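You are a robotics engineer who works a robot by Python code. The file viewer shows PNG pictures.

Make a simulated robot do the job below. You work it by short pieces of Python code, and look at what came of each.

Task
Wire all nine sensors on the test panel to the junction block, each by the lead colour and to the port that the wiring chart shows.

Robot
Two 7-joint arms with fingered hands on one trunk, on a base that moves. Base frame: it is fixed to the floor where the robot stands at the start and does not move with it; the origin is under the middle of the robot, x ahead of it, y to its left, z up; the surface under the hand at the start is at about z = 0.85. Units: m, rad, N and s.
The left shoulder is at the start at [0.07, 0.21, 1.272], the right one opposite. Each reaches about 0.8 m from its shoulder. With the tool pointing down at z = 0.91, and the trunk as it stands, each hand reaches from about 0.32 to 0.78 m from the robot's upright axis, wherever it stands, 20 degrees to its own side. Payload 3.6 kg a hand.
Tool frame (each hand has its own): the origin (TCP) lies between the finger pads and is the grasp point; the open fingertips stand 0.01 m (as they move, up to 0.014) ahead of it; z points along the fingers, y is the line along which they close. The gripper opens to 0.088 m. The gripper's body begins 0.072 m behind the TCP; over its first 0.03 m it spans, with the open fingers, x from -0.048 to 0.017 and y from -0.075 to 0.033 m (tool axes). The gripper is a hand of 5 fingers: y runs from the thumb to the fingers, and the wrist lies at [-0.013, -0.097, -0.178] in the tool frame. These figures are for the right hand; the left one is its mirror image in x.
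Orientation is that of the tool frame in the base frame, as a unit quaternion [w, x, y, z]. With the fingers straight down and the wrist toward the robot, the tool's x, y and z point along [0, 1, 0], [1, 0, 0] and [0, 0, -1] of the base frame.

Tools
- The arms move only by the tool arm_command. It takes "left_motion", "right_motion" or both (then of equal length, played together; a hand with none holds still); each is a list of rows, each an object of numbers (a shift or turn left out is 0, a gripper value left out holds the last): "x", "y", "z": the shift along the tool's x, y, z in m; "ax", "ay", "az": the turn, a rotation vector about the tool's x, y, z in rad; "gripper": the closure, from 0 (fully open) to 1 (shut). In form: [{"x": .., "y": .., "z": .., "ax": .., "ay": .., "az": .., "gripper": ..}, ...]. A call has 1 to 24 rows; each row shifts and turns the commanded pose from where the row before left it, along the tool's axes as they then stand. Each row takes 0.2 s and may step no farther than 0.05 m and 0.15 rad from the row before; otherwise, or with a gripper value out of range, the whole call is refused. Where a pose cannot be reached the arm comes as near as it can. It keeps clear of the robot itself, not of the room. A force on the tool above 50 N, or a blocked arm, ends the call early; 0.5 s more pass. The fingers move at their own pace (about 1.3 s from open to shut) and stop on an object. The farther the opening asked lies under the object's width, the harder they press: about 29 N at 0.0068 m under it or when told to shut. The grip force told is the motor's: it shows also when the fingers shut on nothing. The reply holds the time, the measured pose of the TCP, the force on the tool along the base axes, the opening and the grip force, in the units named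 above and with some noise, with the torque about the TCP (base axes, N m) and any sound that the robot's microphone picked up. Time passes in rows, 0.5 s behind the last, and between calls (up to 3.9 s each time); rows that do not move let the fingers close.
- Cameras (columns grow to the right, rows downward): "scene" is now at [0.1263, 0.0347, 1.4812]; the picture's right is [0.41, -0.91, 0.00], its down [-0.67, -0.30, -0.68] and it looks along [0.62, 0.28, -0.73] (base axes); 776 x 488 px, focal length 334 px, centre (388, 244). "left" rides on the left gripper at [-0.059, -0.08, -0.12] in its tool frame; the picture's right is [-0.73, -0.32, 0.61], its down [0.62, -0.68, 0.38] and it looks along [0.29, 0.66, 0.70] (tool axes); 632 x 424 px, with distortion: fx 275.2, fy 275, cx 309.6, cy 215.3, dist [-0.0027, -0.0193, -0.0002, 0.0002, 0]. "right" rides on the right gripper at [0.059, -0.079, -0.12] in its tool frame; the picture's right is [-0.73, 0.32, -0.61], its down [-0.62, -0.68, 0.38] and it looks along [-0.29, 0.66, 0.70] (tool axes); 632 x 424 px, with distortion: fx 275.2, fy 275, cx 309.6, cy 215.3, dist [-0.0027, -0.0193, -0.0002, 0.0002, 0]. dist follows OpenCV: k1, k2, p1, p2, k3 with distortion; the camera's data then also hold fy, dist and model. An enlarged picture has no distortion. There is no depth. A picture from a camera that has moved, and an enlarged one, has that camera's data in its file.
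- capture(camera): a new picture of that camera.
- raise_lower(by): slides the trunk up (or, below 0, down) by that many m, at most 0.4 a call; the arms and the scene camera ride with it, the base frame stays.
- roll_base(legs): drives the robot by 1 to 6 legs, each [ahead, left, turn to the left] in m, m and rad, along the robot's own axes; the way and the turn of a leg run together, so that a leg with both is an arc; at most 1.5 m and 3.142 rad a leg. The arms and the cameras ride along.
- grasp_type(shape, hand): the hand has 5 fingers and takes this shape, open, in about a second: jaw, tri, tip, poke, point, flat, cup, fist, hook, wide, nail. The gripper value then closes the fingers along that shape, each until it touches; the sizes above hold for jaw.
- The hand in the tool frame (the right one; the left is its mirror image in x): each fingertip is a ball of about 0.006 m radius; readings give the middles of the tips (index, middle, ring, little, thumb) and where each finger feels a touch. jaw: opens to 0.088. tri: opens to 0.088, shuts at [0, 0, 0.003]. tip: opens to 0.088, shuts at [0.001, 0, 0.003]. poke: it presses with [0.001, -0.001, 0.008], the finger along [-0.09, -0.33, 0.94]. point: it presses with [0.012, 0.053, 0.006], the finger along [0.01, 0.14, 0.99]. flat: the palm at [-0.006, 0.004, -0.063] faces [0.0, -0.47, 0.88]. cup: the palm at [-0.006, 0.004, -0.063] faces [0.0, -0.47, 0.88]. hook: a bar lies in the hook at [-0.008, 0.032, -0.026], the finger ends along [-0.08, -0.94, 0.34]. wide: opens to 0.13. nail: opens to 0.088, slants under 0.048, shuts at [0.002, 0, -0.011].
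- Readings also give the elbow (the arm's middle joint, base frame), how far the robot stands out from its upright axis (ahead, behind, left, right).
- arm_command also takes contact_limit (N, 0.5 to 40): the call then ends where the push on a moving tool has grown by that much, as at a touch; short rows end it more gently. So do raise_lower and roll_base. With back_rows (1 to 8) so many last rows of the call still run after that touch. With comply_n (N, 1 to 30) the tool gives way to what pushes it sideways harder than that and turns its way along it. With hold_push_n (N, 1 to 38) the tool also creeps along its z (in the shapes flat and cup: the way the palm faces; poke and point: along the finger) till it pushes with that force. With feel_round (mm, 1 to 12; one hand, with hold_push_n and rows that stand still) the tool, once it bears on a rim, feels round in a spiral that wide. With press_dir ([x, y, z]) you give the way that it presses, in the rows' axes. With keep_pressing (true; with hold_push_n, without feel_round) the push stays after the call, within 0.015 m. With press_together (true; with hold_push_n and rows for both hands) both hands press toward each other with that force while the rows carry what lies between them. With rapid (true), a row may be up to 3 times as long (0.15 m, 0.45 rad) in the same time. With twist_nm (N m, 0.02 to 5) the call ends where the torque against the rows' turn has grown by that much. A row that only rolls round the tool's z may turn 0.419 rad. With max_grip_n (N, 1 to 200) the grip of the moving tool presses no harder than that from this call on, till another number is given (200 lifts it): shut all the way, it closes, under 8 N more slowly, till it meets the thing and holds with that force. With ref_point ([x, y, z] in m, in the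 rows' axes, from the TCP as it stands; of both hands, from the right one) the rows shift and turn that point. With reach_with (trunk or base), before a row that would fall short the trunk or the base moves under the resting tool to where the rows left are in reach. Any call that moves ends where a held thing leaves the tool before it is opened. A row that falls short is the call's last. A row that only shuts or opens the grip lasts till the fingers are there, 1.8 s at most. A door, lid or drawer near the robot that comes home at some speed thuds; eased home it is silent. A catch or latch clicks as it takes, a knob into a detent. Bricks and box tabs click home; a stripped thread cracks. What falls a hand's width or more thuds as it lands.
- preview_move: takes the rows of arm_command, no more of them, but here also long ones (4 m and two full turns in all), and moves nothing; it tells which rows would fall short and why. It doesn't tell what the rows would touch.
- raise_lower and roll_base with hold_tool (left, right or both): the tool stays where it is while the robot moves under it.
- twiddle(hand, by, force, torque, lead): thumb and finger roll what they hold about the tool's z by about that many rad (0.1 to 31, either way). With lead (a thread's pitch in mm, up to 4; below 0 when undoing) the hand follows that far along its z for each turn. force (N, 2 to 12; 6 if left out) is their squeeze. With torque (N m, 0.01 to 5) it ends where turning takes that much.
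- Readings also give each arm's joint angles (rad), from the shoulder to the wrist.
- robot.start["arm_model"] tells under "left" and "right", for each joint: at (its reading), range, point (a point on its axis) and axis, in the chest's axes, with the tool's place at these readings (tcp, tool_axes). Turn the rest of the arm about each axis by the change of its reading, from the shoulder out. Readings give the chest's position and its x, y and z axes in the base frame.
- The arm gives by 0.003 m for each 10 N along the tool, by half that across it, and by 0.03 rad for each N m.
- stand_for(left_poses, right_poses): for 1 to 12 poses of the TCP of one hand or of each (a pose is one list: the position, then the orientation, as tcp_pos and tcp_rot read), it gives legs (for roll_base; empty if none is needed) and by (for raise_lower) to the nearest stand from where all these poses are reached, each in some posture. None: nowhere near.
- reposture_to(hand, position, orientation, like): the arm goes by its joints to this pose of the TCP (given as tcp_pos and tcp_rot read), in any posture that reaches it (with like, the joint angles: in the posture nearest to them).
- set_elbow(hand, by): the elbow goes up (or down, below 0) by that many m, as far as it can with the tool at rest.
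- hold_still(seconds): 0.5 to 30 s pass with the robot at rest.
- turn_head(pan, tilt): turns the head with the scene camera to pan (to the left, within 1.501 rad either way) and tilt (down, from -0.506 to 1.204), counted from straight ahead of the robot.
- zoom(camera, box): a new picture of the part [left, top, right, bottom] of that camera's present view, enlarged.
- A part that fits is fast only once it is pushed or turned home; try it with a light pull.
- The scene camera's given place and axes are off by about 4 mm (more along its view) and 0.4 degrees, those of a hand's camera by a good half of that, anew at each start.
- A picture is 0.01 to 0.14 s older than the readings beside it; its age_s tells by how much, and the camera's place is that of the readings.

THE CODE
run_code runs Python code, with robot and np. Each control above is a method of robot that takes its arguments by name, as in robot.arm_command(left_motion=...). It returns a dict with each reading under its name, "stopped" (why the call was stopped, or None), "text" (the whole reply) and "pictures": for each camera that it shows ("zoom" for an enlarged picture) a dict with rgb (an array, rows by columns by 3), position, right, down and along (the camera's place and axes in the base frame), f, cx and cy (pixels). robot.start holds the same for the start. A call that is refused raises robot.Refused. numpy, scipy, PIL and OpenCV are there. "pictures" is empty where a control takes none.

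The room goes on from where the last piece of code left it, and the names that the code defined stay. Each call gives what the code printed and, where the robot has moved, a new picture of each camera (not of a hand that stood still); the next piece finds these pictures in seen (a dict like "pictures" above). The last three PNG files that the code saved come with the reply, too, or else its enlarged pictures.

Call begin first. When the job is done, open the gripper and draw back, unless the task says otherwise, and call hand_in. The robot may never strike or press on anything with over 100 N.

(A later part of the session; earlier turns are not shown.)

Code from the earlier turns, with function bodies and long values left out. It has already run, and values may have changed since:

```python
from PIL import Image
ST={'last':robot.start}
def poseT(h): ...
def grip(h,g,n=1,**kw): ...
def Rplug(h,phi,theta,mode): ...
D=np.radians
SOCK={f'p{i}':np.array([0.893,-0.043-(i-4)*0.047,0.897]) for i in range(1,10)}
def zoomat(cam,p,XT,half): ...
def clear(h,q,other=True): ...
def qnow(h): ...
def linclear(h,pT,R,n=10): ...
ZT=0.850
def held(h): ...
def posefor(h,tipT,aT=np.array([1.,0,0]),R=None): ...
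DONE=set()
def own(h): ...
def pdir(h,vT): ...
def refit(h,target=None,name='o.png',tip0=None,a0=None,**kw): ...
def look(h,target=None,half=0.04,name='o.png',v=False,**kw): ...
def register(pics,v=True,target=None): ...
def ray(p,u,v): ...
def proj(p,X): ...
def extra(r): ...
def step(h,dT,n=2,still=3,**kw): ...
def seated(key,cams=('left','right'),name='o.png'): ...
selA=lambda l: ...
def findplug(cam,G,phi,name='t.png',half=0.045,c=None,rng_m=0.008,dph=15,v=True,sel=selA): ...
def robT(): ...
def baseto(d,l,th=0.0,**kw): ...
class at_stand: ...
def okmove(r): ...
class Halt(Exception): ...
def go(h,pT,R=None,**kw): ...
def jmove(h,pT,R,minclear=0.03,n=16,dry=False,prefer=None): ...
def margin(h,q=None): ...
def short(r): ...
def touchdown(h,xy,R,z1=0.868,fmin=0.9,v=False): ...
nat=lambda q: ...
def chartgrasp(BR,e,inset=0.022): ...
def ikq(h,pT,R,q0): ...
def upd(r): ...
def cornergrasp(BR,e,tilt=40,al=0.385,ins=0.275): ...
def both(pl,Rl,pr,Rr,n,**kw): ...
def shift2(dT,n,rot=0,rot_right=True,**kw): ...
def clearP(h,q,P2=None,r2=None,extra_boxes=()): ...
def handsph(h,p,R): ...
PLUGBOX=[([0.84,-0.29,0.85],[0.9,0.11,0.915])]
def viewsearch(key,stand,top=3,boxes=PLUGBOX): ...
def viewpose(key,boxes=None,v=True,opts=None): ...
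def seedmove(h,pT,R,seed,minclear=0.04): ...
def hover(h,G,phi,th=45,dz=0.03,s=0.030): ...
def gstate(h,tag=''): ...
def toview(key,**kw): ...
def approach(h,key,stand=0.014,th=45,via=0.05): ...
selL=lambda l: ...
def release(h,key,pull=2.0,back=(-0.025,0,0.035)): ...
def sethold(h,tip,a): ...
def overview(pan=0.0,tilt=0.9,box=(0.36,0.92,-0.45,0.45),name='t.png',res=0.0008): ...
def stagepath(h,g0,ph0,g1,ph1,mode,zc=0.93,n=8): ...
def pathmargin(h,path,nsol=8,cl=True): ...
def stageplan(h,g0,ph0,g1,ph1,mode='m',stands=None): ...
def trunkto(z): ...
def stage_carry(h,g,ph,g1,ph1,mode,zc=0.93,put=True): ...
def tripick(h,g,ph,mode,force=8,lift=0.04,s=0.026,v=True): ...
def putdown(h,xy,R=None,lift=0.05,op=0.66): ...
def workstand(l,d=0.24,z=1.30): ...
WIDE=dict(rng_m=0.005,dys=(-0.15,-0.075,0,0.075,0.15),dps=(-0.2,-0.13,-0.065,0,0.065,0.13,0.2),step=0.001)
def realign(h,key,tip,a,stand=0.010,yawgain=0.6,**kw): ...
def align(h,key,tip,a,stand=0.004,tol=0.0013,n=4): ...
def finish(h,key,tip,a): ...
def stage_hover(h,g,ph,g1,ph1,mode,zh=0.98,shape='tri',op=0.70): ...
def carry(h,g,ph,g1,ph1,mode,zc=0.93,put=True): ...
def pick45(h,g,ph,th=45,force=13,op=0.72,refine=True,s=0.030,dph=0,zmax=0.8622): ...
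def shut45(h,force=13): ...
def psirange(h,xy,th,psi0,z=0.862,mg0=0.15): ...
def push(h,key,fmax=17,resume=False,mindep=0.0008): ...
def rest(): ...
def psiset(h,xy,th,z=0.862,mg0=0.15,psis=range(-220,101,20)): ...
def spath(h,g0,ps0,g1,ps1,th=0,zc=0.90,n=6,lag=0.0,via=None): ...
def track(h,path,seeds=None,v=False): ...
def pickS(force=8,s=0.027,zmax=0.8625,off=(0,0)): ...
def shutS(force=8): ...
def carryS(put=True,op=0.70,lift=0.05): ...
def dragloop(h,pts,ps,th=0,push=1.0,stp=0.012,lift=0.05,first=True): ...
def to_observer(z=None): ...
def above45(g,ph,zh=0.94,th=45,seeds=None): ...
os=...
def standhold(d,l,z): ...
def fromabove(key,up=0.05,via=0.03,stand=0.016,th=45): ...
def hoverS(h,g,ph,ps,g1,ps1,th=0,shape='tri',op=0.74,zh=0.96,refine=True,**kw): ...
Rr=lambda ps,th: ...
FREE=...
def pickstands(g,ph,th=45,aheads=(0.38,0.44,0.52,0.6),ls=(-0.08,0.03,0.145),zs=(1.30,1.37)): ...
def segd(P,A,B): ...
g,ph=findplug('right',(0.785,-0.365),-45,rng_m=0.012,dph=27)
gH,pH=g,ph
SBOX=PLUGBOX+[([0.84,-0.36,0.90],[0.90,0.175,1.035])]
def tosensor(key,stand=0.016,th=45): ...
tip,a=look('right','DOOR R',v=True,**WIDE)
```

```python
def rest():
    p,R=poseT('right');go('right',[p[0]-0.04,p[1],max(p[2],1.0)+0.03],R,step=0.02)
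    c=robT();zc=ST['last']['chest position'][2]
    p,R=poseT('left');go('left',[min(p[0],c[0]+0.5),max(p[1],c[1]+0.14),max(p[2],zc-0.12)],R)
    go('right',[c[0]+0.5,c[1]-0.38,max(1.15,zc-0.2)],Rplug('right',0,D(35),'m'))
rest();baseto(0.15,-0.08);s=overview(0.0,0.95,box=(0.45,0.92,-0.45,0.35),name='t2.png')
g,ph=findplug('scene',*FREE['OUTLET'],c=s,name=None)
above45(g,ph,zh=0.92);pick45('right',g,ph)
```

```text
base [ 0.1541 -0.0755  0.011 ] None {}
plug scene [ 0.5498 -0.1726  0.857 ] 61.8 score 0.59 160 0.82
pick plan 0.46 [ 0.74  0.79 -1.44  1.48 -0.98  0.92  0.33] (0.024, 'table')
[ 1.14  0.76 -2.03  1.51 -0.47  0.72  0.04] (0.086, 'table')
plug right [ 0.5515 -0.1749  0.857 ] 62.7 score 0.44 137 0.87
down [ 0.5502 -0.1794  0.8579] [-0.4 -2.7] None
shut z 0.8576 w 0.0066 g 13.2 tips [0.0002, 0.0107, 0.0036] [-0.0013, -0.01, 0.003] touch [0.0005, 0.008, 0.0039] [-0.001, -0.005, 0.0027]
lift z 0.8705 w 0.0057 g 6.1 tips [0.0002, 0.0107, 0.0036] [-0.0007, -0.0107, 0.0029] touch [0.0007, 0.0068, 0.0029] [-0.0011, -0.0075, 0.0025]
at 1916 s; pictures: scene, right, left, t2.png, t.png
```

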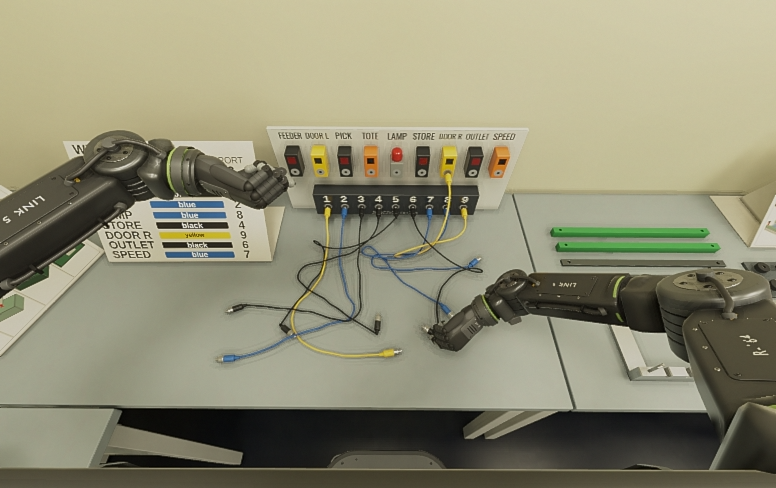

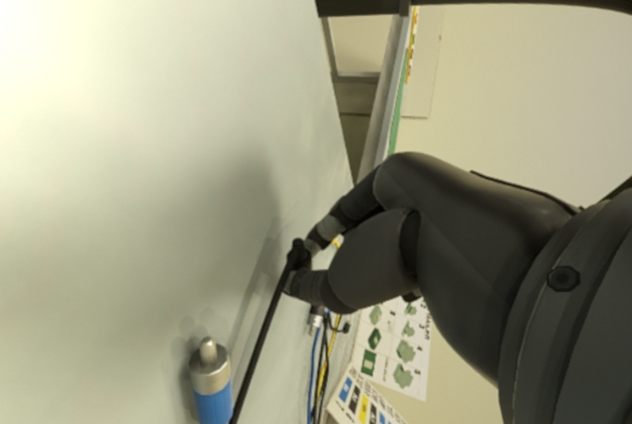

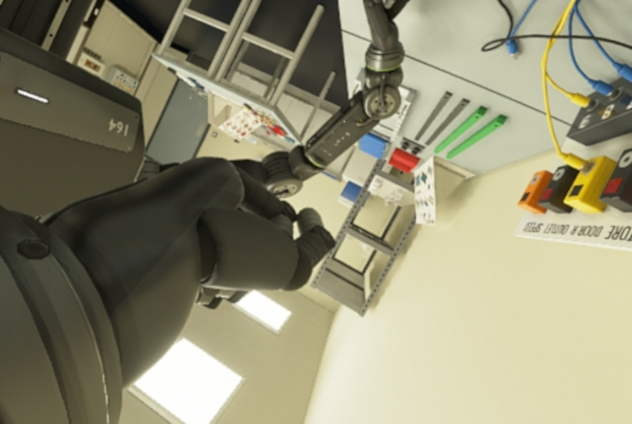

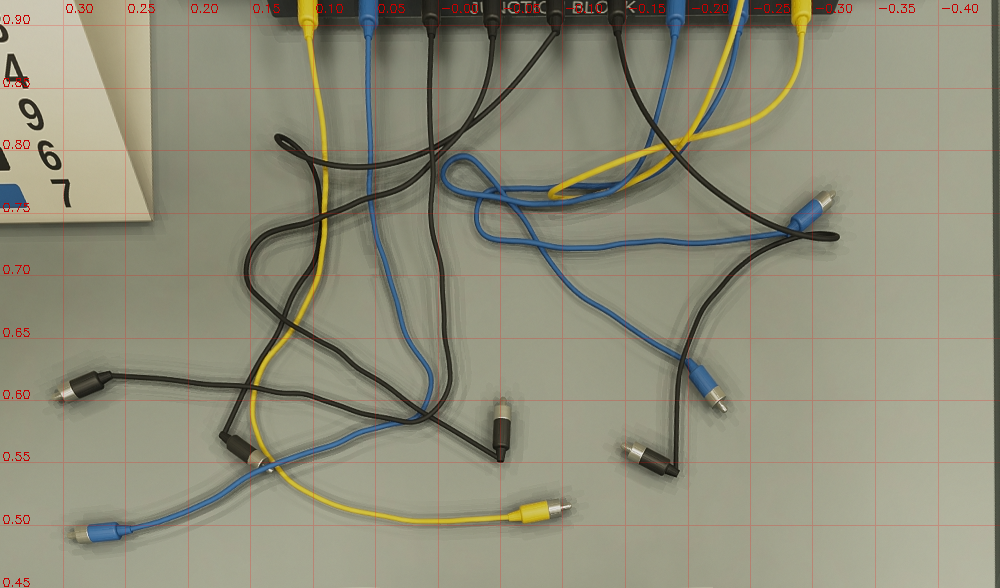

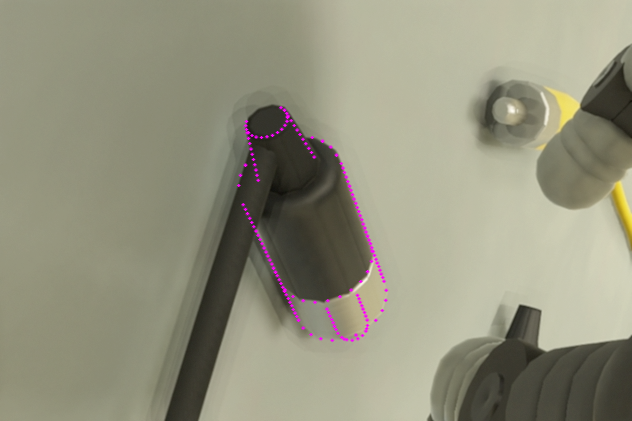

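```python
p,R0=poseT('right');go('right',[p[0]+0.02,p[1],0.93],R0,step=0.008);go('right',[0.62,-0.18,1.0],Rr(40,45),step=0.01)
go('right',[0.74,-0.20,1.03],Rr(0,45),step=0.01,astep=0.07);gstate('right')
standhold(0.22,-0.08,1.385)
tosensor('OUTLET');toview('OUTLET',boxes=SBOX)
upd(robot.hold_still(seconds=1.0));tip,a=look('right','OUTLET',**WIDE)
```

```text
z 1.0287 w 0.006 g 6.0 tips [0.0002, 0.0107, 0.0036] [-0.0007, -0.0107, 0.0029] touch [0.0008, 0.0078, 0.0027] [-0.0008, -0.0062, 0.0026]
base [ 0.2135 -0.0832  0.018 ] None
at OUTLET z 1.0248 w 0.006 g 5.4 tips [0.0002, 0.0107, 0.0036] [-0.0007, -0.0107, 0.0029] touch [-0.0003, 0.0068, 0.0032] [-0.0015, -0.0069, 0.0033]
[ 1.36  0.8  -1.99  1.36 -0.22  0.18  0.61] (0.045, 'sens')
view OUTLET (0.09, 0.24, 0.07) (480, 180) 120 [ 0.801 -0.19   1.129] [ 0.9  0.3 -1.1  1.1 -0.8  0.8 -0.4] 0.63 (0.043, 'box1')
fit s=0.59 yaw,pitch [-1.5 -3. ] 147 0.66 moved [ 1.9 -1.6 -5.2]
tip-socket mm [-15.3  -1.3  -4.5]
at 1937 s; pictures: scene, right, left, o.png
```

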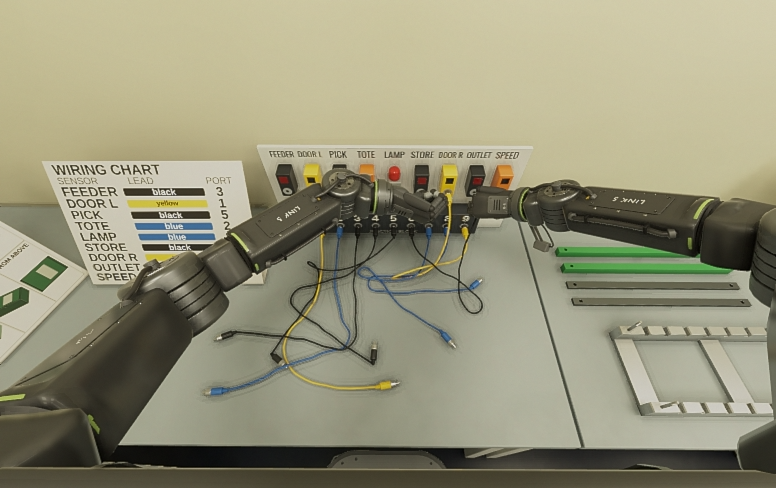

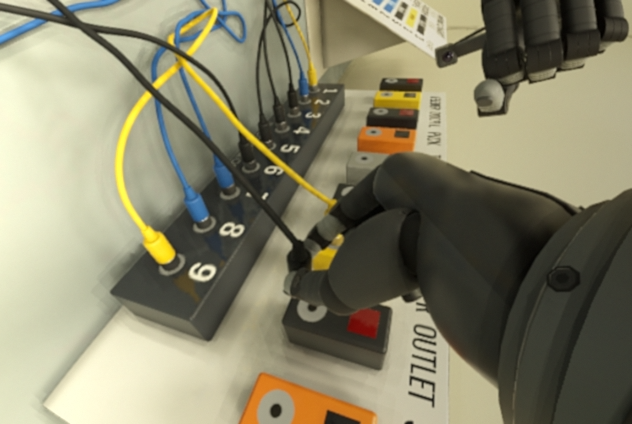

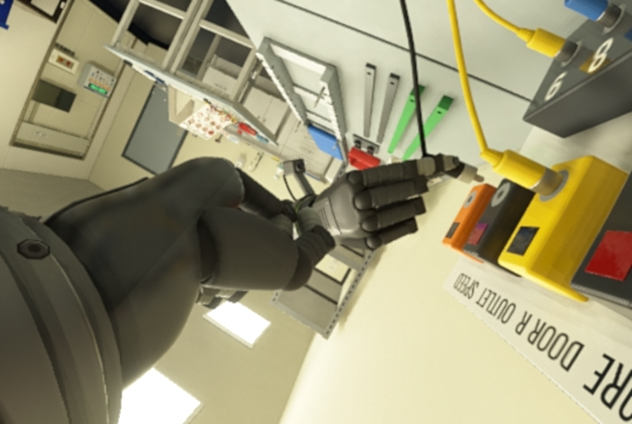

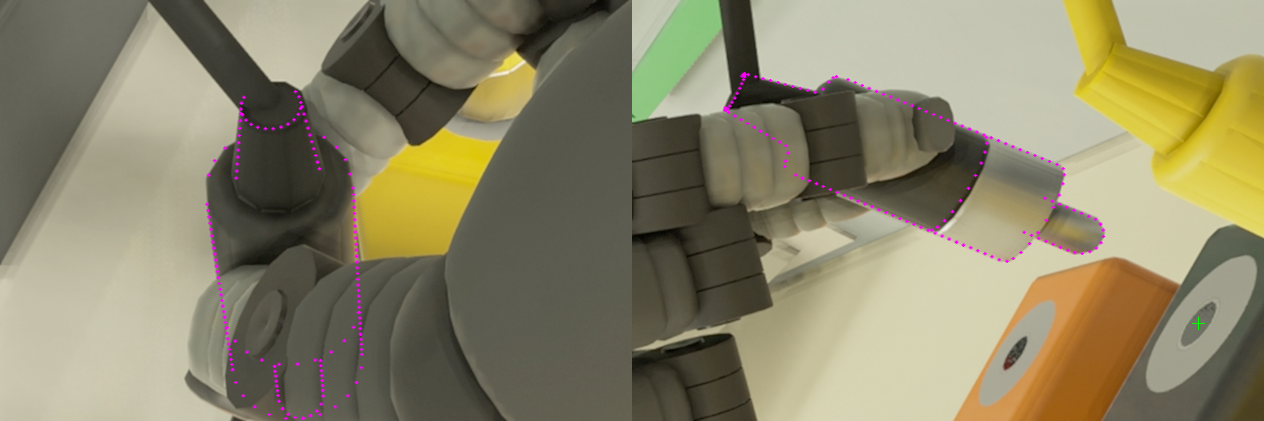

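```python
def wrap(key,box=(0.45,0.92,-0.45,0.35),stand=None):
    finish('right',key,tip,a)
    if key in DONE:
        rest()
        if stand: baseto(*stand)
        global s;s=overview(0.0,0.95,box=box)
        for f in ('o.png','o1.png'):
            if os.path.exists(f): os.remove(f)
wrap('OUTLET',stand=(0.16,0.10))
```

```text
fit s=0.60 yaw,pitch [-2.6 -0.8] 145 0.66 moved [ 0.4 -0.7  0.8]
tip-socket mm [-4.1 -1.8 -0.5]
fit s=0.61 yaw,pitch [-2.5 -0.6] 143 0.62 moved [-0.2  0.1  0.9]
tip-socket mm [-3.5  1.6  0.5]
fit s=0.61 yaw,pitch [-0.5 -0.1] 144 0.61 moved [-0.4  0.3 -0.4]
tip-socket mm [-4.5  1.8  0.6]
fit s=0.62 yaw,pitch [-2.5 -0.8] 147 0.67 moved [ 0.5 -1.1  0.7]
tip-socket mm [-3.8 -1.4 -1. ]
fit s=0.54 yaw,pitch [ 2.2 -1.9] 143 0.66 moved [-1.9  3.  -1.6]
tip-socket mm [3.4 1.3 0.6]
fit s=0.52 yaw,pitch [ 0.  -0.9] 143 0.66 moved [-0.6 -0.8  0.7]
tip-socket mm [4.9 0.4 0.3]
push [(2.5, -1.8, 6.4), (3.6, -3.3, 12.5), (5.3, -5.0, 12.9), (4.2, -7.6, 12.7), (5.6, -9.1, 12.6), (4.7, -11.5, 13.1), (8.0, -8.5, 12.6, 'snap')] Flat [ 0.5 -0.6] snap True
pull [[-2.7, 0.0, -0.6], [-1.2, -0.2, 0.5], [2.8, 0.8, 0.1]] None
seated OUTLET depth mm [ 9.5 -0.1 -0. ] [ 0.6 -0.1] 254 0.65
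base [0.1654 0.1003 0.009 ] None {}
at 1973 s; pictures: scene, right, left, o2.png, t.png
```

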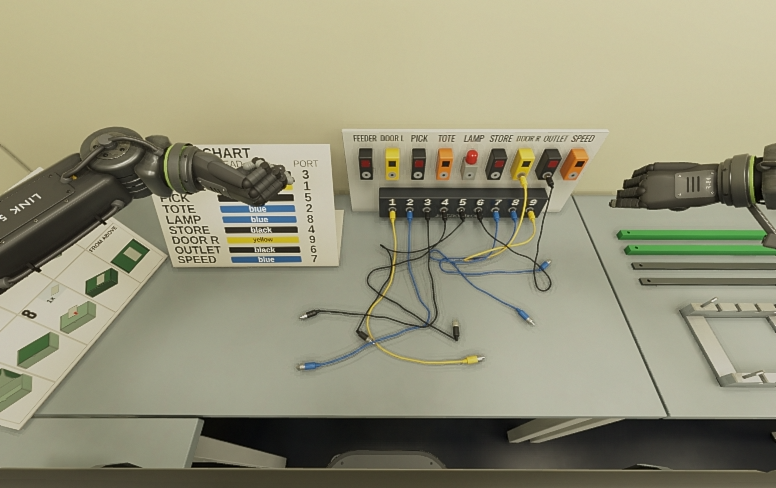

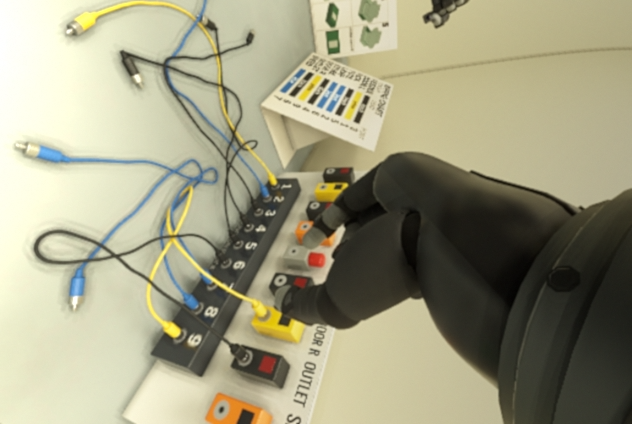

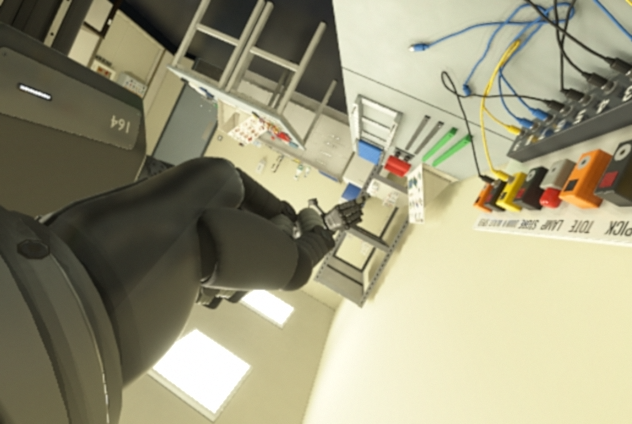

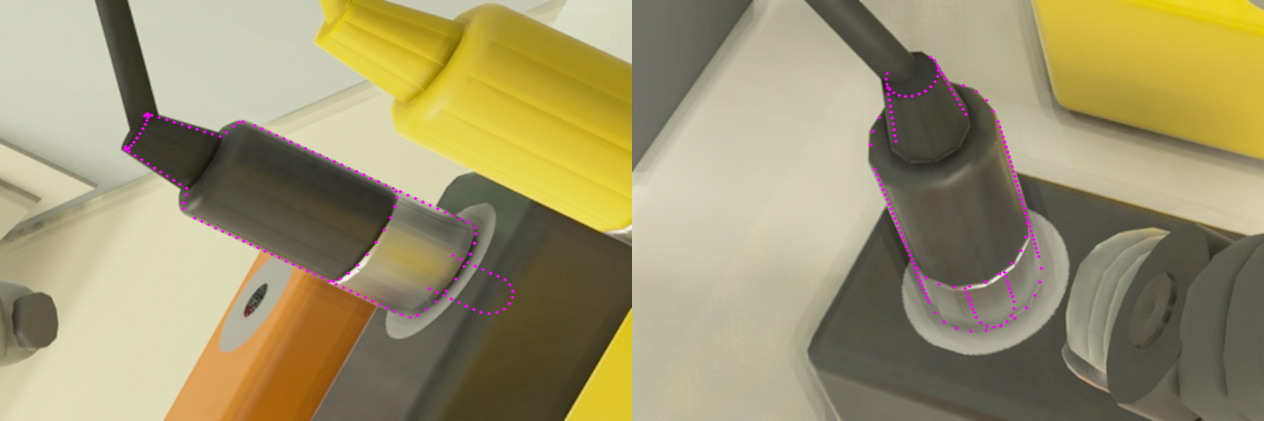

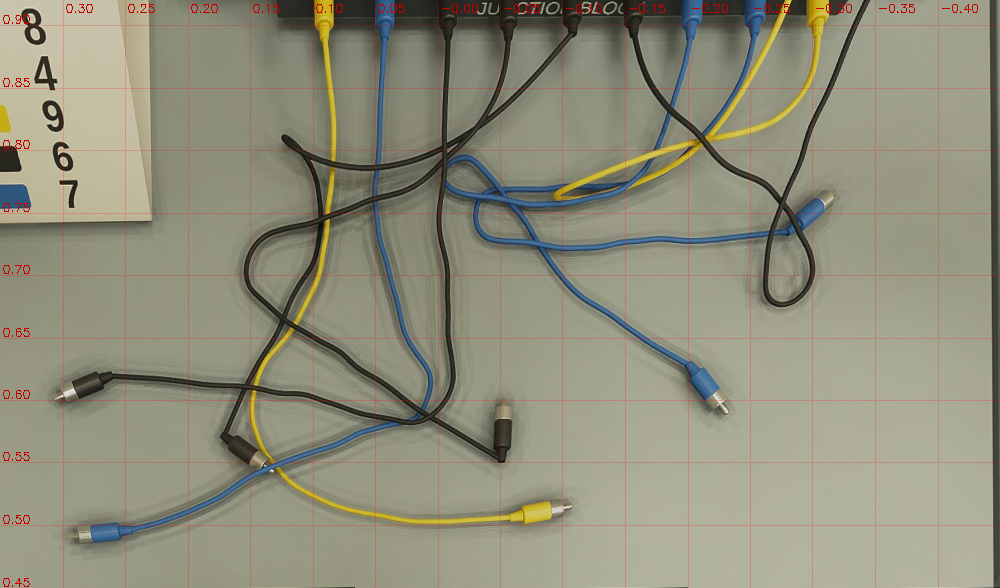

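```python
gI,pI=findplug('scene',(0.748,-0.297),-45,c=s,name='t2.png')
for st in [(0.22,-0.08,1.385),(0.22,0.0,1.385),(0.16,0.0,1.385),(0.22,0.10,1.385),(0.22,0.0,1.33)]:
    with at_stand(*st): print(st,track('right',spath('right',gI,pI,(0.62,-0.34),-35,th=-20,zc=0.866,via=(0.70,-0.36)))[:3])
```

```text
plug scene [ 0.7463 -0.2938  0.857 ] -48.5 score 0.35 156 0.9
(0.22, -0.08, 1.385) (0.67, array([ 0.97,  0.68, -1.67,  0.96, -0.72,  0.61,  2.13]), (0.028, 'table'))
(0.22, 0.0, 1.385) (0.31, array([ 0.9 ,  0.71, -1.5 ,  0.72, -0.7 ,  0.84,  1.94]), (0.028, 'table'))
(0.16, 0.0, 1.385) (-9, None, None)
(0.22, 0.1, 1.385) (-9, None, None)
(0.22, 0.0, 1.33) (0.51, array([ 1.02,  0.87, -1.6 ,  1.02, -0.75,  0.78,  2.12]), (0.028, 'table'))
at 1973 s; pictures: t2.png
```

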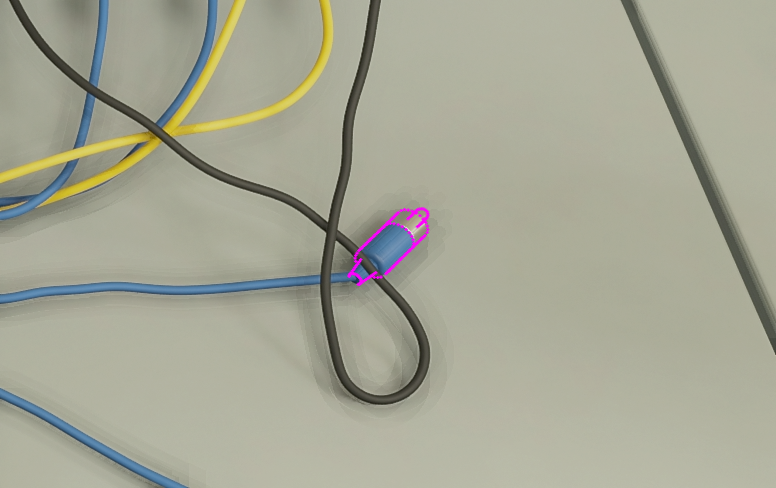

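```python
baseto(0.22,-0.06)
R=Rr(pI,-20);grip('right',0.76,1)
mg,q0,cm,qs=track('right',spath('right',gI,pI,(0.62,-0.34),-35,th=-20,zc=0.866,via=(0.70,-0.36)));print(mg,q0,cm)
lc=linclear('right',[0.72,-0.37,0.97],R);print(lc)
if lc[0][0]>0.04 and lc[1]>0.15 and lc[2]<0.002: go('right',[0.72,-0.37,0.97],R,step=0.03)
else: seedmove('right',[0.72,-0.37,0.97],R,q0)
go('right',[0.735,-0.36,0.89],R);go('right',[0.75,-0.315,0.888],R,step=0.008);upd(robot.hold_still(seconds=0.5));print(qnow('right').round(2))
g,ph=findplug('right',gI,pI,rng_m=0.005,dph=6)
```

```text
base [ 0.2213 -0.0577  0.011 ] None {}
0.64 [ 0.96  0.74 -1.65  0.98 -0.72  0.64  2.11] (0.028, 'table')
((0.093, 'nbr'), np.float64(0.59), np.float64(0.0), array([ 1.  ,  1.04, -1.53,  1.24, -0.85,  0.76,  2.21]))
[ 1.11  0.67 -2.04  0.84 -0.19  0.66  1.8 ]
plug right [ 0.7476 -0.2952  0.857 ] -48.8 score 0.41 152 0.8
at 1983 s; pictures: scene, right, left, t.png
```

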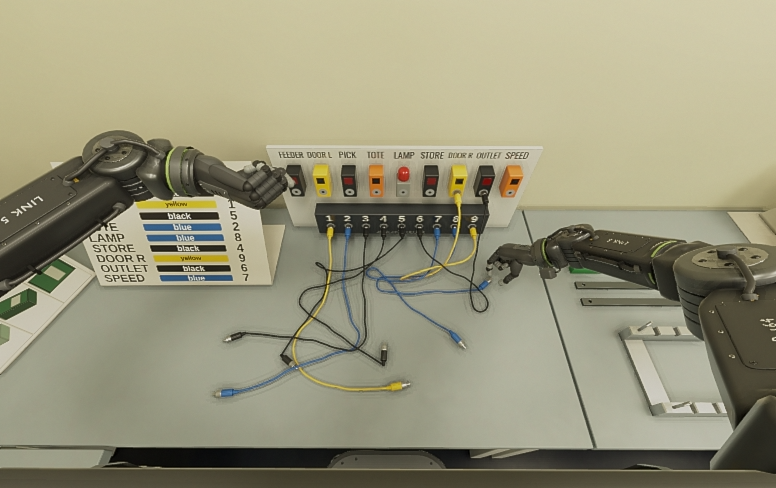

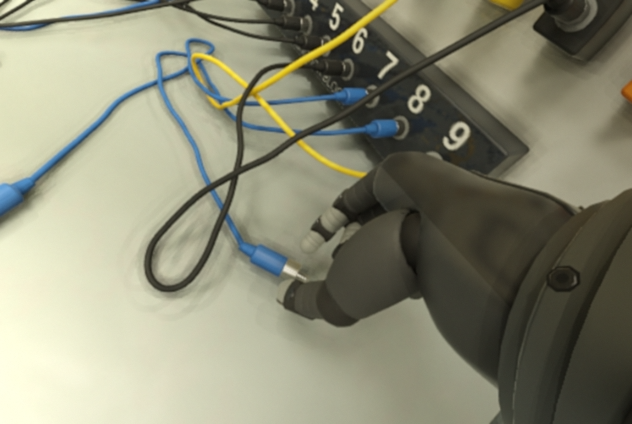

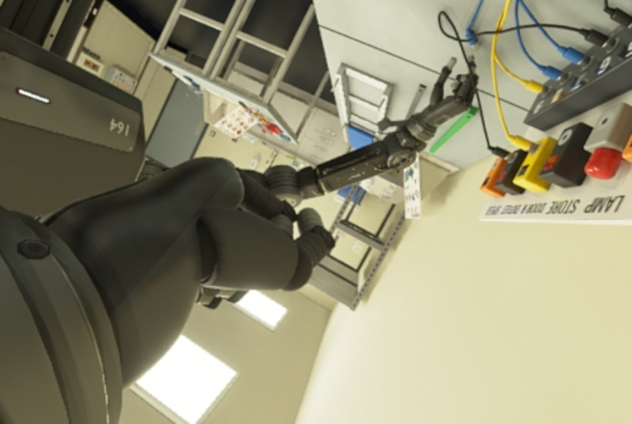

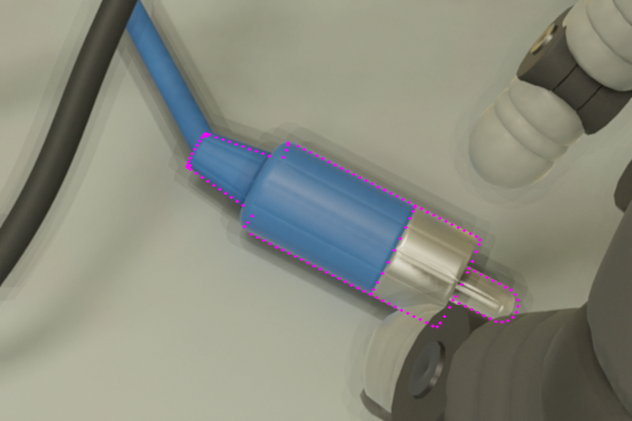

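```python
ST['sg']=dict(h='right',g=np.array(g),ph=ph,ps=ph,g1=np.array([0.615,-0.33]),ps1=-35,th=-20,kw=dict(zc=0.865,via=(0.72,-0.37)))
pickS(s=0.023,force=9);carryS(lift=0.04)
go('right',[0.60,-0.36,0.98],Rr(-30,20));go('right',[0.68,-0.44,1.15],Rr(0,35))
s=overview(0.0,0.95,box=(0.45,0.92,-0.45,0.35))
```

```text
down [ 0.7527 -0.3014  0.8607] [-0.1 -0.2] [None, None, None, None, [-0.004, -0.0191, 0.0105]]
shut z 0.8577 w 0.0169 g 8.7 tips [0.001, 0.0091, 0.0016] [0.0012, -0.0117, 0.0007] touch [0.0011, 0.0059, 0.0021] [-0.0006, -0.0093, 0.0021]
lift z 0.8682 w 0.0092 g 3.4 tips [0.0013, 0.0104, 0.0031] [-0.0004, -0.0123, 0.0037] touch [0.0002, 0.0054, 0.0033] [-0.0003, -0.007, 0.0027]
carried [ 1.03  0.95 -2.04  1.28 -0.3   0.56  1.57] 0.0106
put at [ 0.615 -0.331  0.86 ]
at 2013 s; pictures: scene, right, t.png
```

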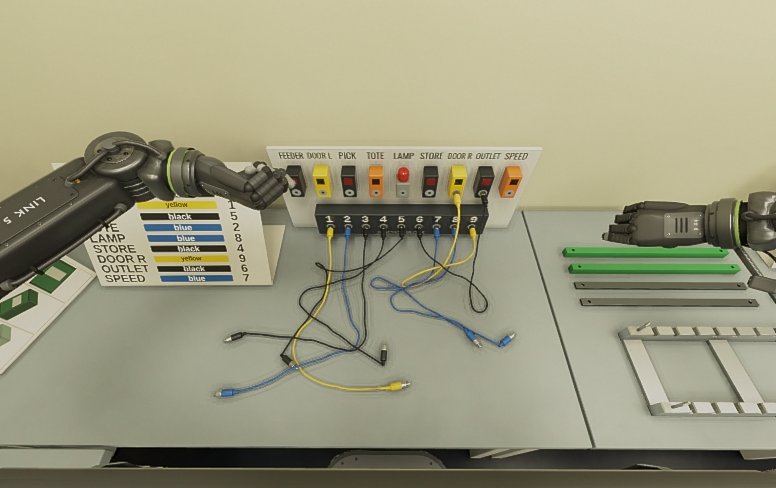

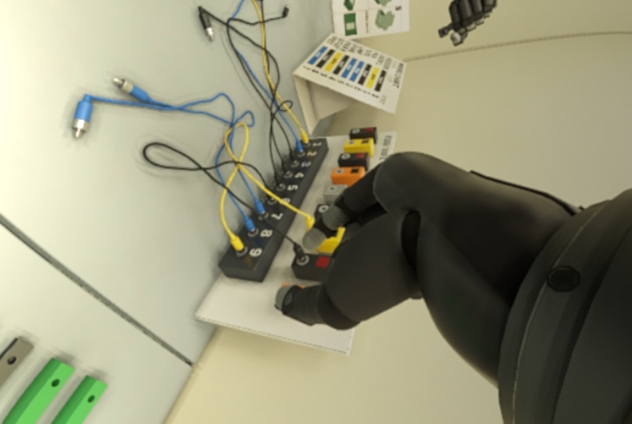

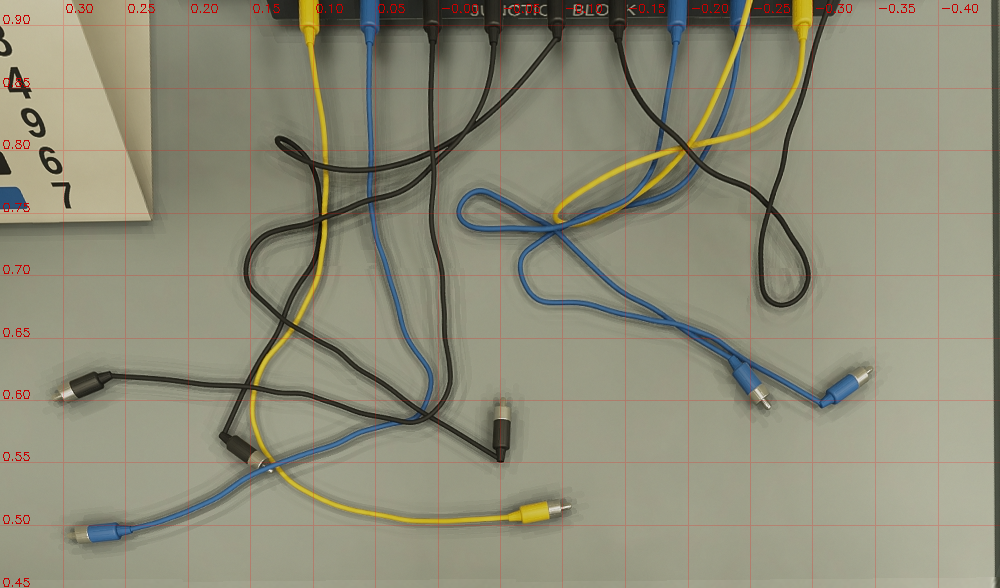

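```python
z1=zoomat('scene',s,[0.76,-0.12,ZT+0.01],0.10);Image.fromarray(z1['rgb']).save('o.png')
g,ph=findplug('scene',(0.608,-0.327),-55,c=s,name=None)
baseto(0.10,-0.02)
above45(g,ph,zh=0.92);pick45('right',g,ph)
```

```text
plug scene [ 0.6079 -0.3223  0.857 ] -52.8 score 0.39 160 0.88
base [ 0.1013 -0.0239  0.009 ] None {}
pick plan 0.67 [ 0.15  0.79 -0.76  1.7  -0.3  -0.74  0.3 ] (0.024, 'table')
seedmove right [ 0.14  0.79 -0.75  1.7  -0.3  -0.74  0.29] 0.0 0.67 (0.082, 'table')
  -> [ 0.12  0.78 -0.71  1.7  -0.3  -0.72  0.27] None
[ 0.12  0.78 -0.71  1.7  -0.3  -0.72  0.27] (0.084, 'table')
plug right [ 0.6065 -0.323   0.8569] -52.9 score 0.51 155 0.73
down [ 0.605  -0.3185  0.8585] [-0.2  2.8] [[0.0022, 0.0203, 0.01], [0.0011, -0.0214, 0.0099]]
shut z 0.8592 w 0.0058 g 8.8 tips [0.0008, 0.0091, 0.0039] [-0.0002, -0.0113, 0.002] touch [0.0016, 0.0059, 0.005] [0.0004, -0.0081, 0.0026]
lift z 0.8719 w 0.0051 g 6.0 tips [0.0008, 0.0091, 0.0039] [0.0015, -0.0127, 0.0027] touch [0.0009, 0.0058, 0.0039] [0.0013, -0.0082, 0.0028]
at 2033 s; pictures: scene, right, left, o.png, t.png
```

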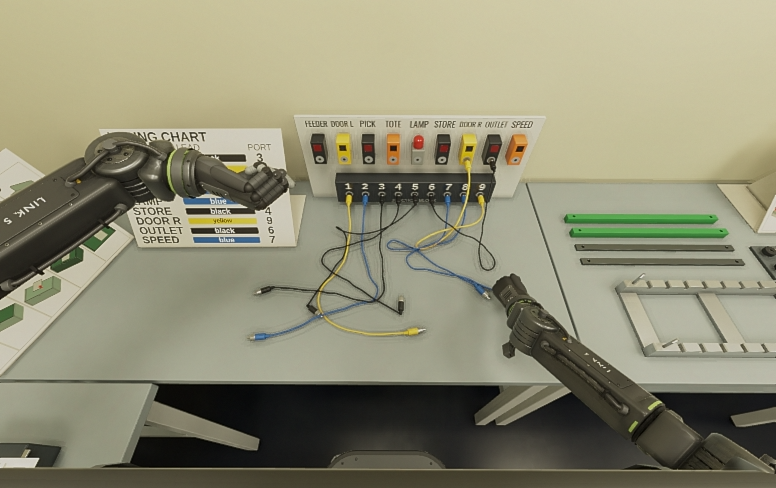

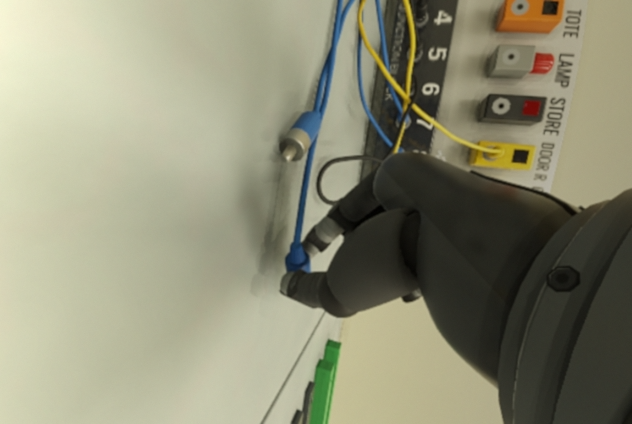

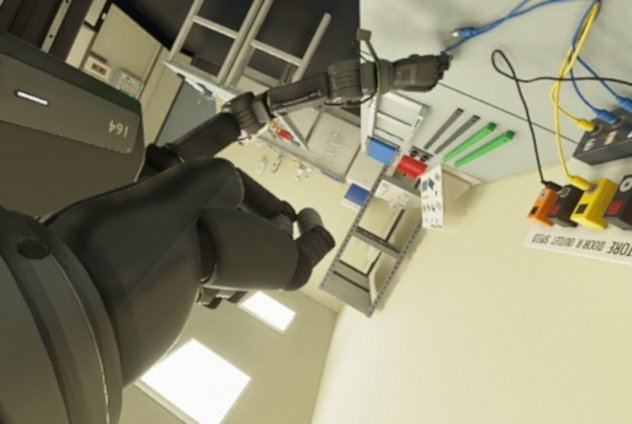

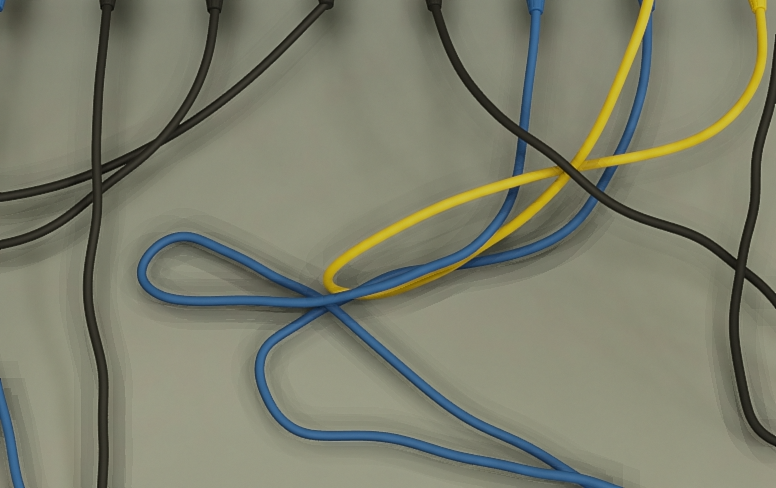

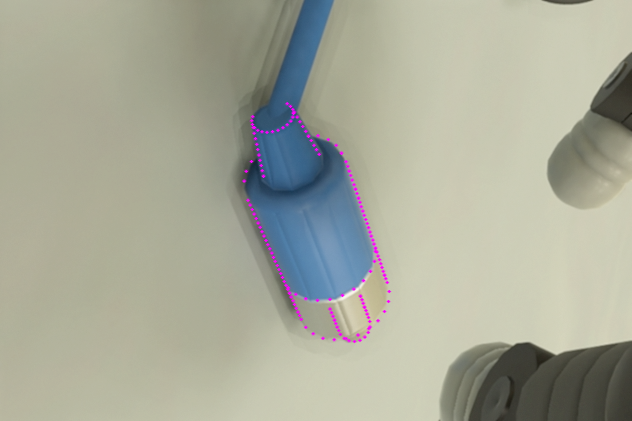

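```python
p,R0=poseT('right');go('right',[p[0],p[1]+0.02,0.93],R0,step=0.008);go('right',[0.63,-0.18,1.02],Rr(-20,45),step=0.012)
go('right',[0.70,-0.09,1.04],Rr(0,45),step=0.012,astep=0.07);gstate('right')
standhold(0.22,0.06,1.385)
tosensor('LAMP');toview('LAMP',boxes=SBOX)
upd(robot.hold_still(seconds=1.0));tip,a=look('right','LAMP',**WIDE)
```

```text
z 1.0393 w 0.0073 g 5.7 tips [-0.0003, 0.0086, 0.004] [0.0, -0.0119, 0.002] touch [-0.0002, 0.0061, 0.0042] [-0.0004, -0.007, 0.0024]
base [0.2213 0.0622 0.005 ] None
at LAMP z 1.0254 w 0.006 g 5.9 tips [0.0, 0.0089, 0.0038] [0.0011, -0.012, 0.0018] touch [0.0008, 0.006, 0.0049] [0.0005, -0.0066, 0.0023]
[ 1.1   0.78 -1.58  1.42  1.62 -0.23 -1.43] (0.045, 'sens')
view LAMP (0.09, 0.24, 0.07) (480, 180) 120 [ 0.8   -0.003  1.129] [ 0.9  0.4 -1.1  1.2 -0.8  0.8 -0.4] 0.6 (0.043, 'box1')
fit s=0.44 yaw,pitch [-4.1 -2.8] 148 0.73 moved [ 3.3 -3.9 -3.9]
tip-socket mm [-12.4  -5.   -4.1]
at 2055 s; pictures: scene, right, left, o.png
```

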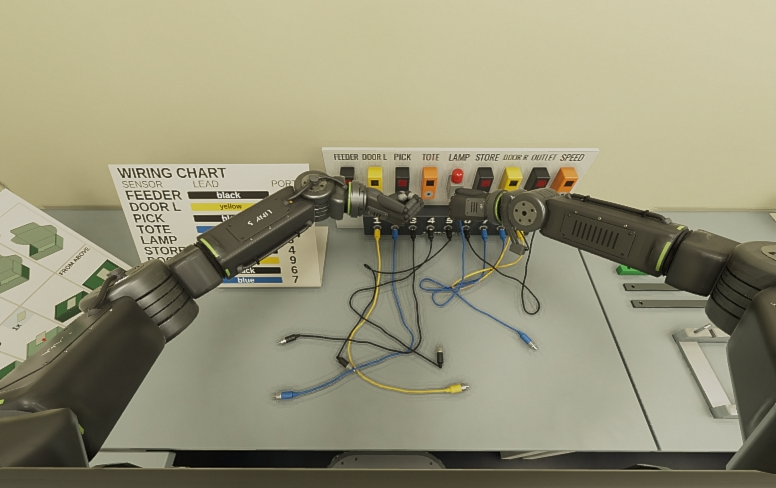

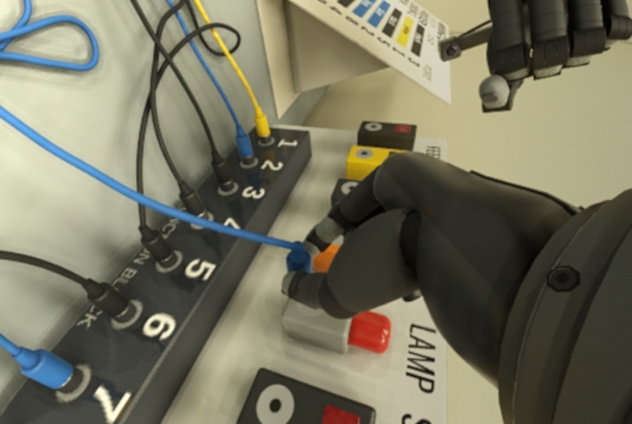

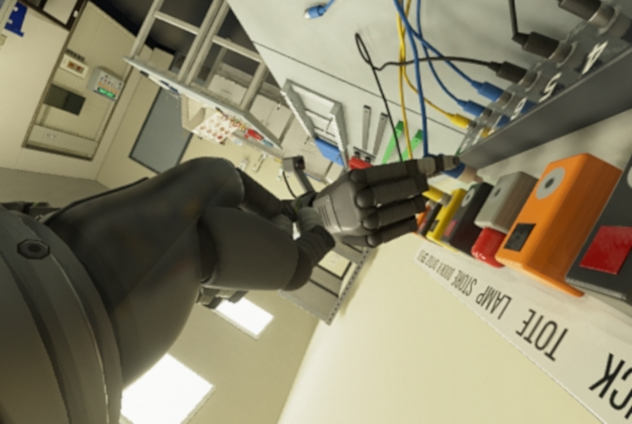

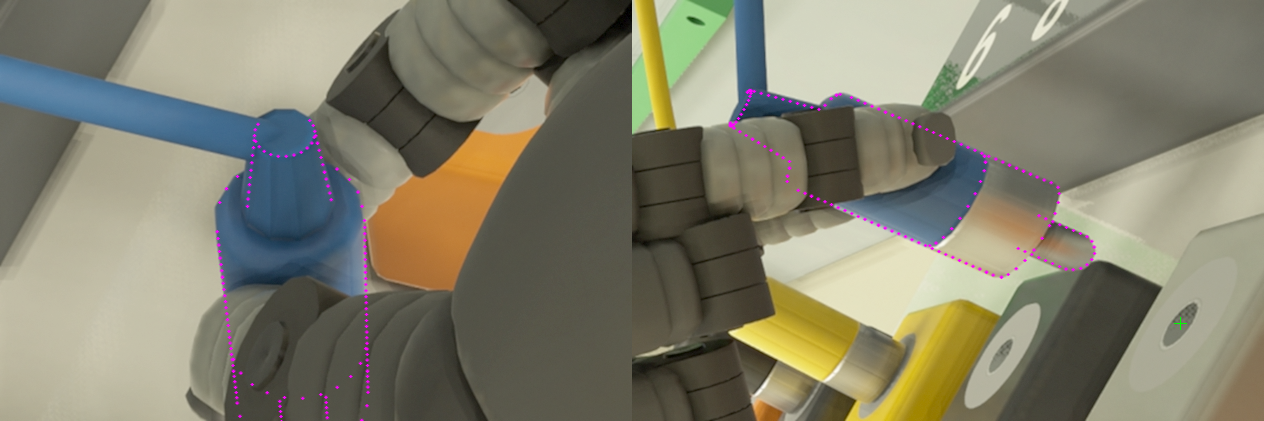

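```python
wrap('LAMP',stand=(0.12,0.145))
```

```text
fit s=0.56 yaw,pitch [-3.   0.1] 142 0.56 moved [-0.8 -0.7 -0.4]
tip-socket mm [-4.   0.2  0.4]
fit s=0.51 yaw,pitch [0.1 3.3] 144 0.72 moved [-3.9  0.3  0.9]
tip-socket mm [3.5 0.6 0.5]
fit s=0.49 yaw,pitch [-3.9 -1.6] 132 0.77 moved [-0.7 -1.9 -3.2]
tip-socket mm [ 5.5 -0.1  0.2]
push [(1.8, -0.1, 6.5), (5.5, -1.8, 6.3), (6.7, -4.0, 12.5), (7.4, -5.0, 13.3), (4.6, -4.6, 12.9), (4.6, -8.1, 12.9), (6.2, -11.5, 12.9), (9.0, -9.3, 13.1, 'snap')] Flat [ 0.9 -0.6] snap True
pull [[-4.6, 0.9, -0.4], [-0.9, 0.8, -0.7], [2.1, -0.0, -0.3]] None
seated LAMP depth mm [ 9.4 -0.4 -0. ] [ 0.2 -1.6] 254 0.62
base [0.1189 0.1456 0.009 ] None {}
at 2088 s; pictures: scene, right, left, o2.png, t.png
```

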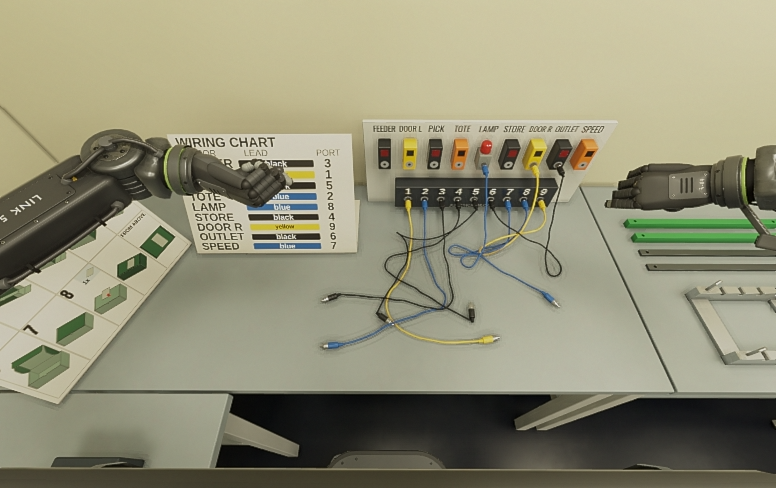

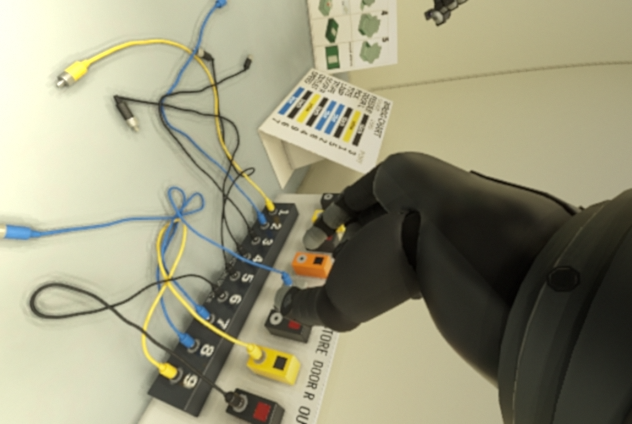

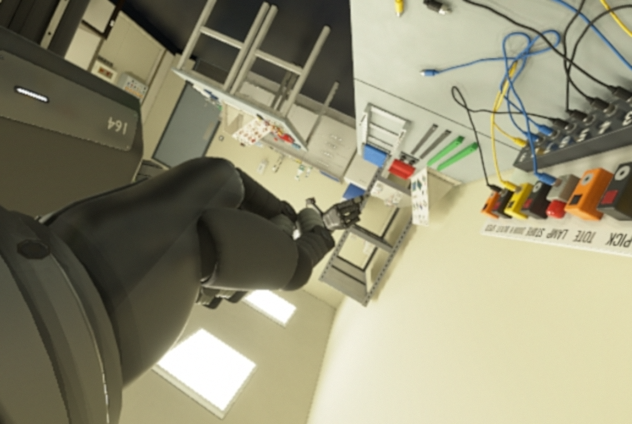

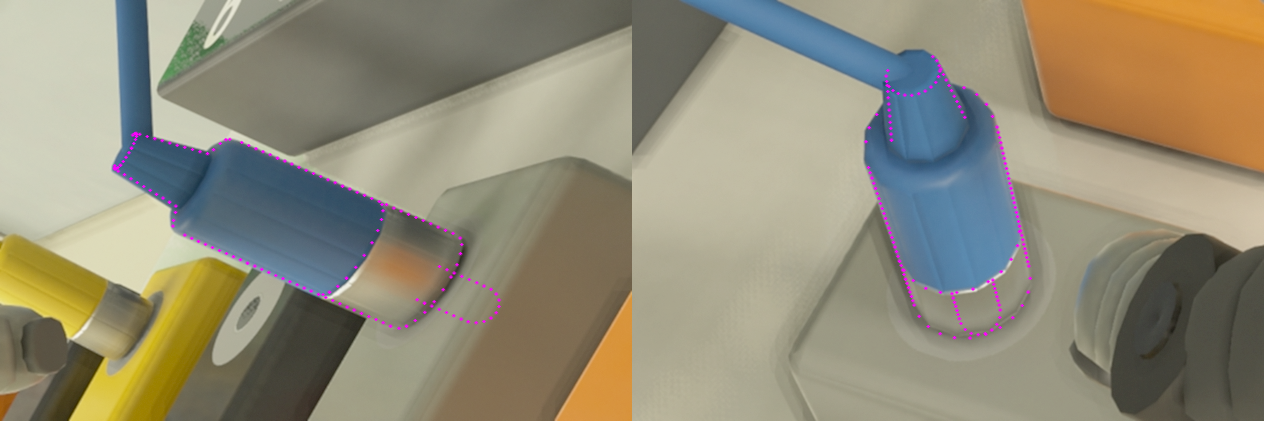

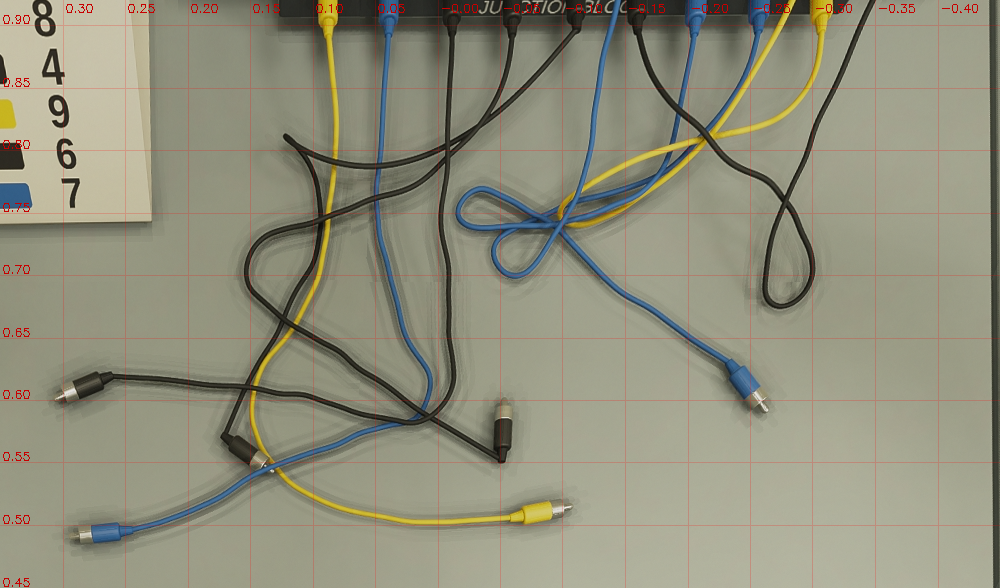

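```python
gG,pG=findplug('scene',(0.615,-0.245),-143,c=s,name=None)
for st in [(0.12,0.145,1.385),(0.12,0.08,1.385),(0.16,0.05,1.385),(0.08,0.05,1.385)]:
    with at_stand(*st): print(st,track('right',spath('right',gG,pG,(0.585,-0.36),-25,zc=0.875))[:3])
```

```text
plug scene [ 0.6126 -0.2434  0.857 ] -142.9 score 0.36 160 0.79
(0.12, 0.145, 1.385) (-0.42, array([ 0.54,  0.88, -1.1 ,  1.45,  0.28, -1.17,  1.76]), (0.036, 'table'))
(0.12, 0.08, 1.385) (0.21, array([ 0.12, -0.01,  0.14,  1.51, -0.5 , -1.18,  0.87]), (0.036, 'table'))
(0.16, 0.05, 1.385) (0.19, array([-0.01, -0.06,  0.09,  1.67, -0.55, -1.22,  0.89]), (0.036, 'table'))
(0.08, 0.05, 1.385) (-0.1, array([ 0.75,  0.66, -1.32,  1.34,  0.32, -1.3 ,  1.87]), (0.036, 'table'))
at 2088 s; pictures: 2334_zoom.png
```

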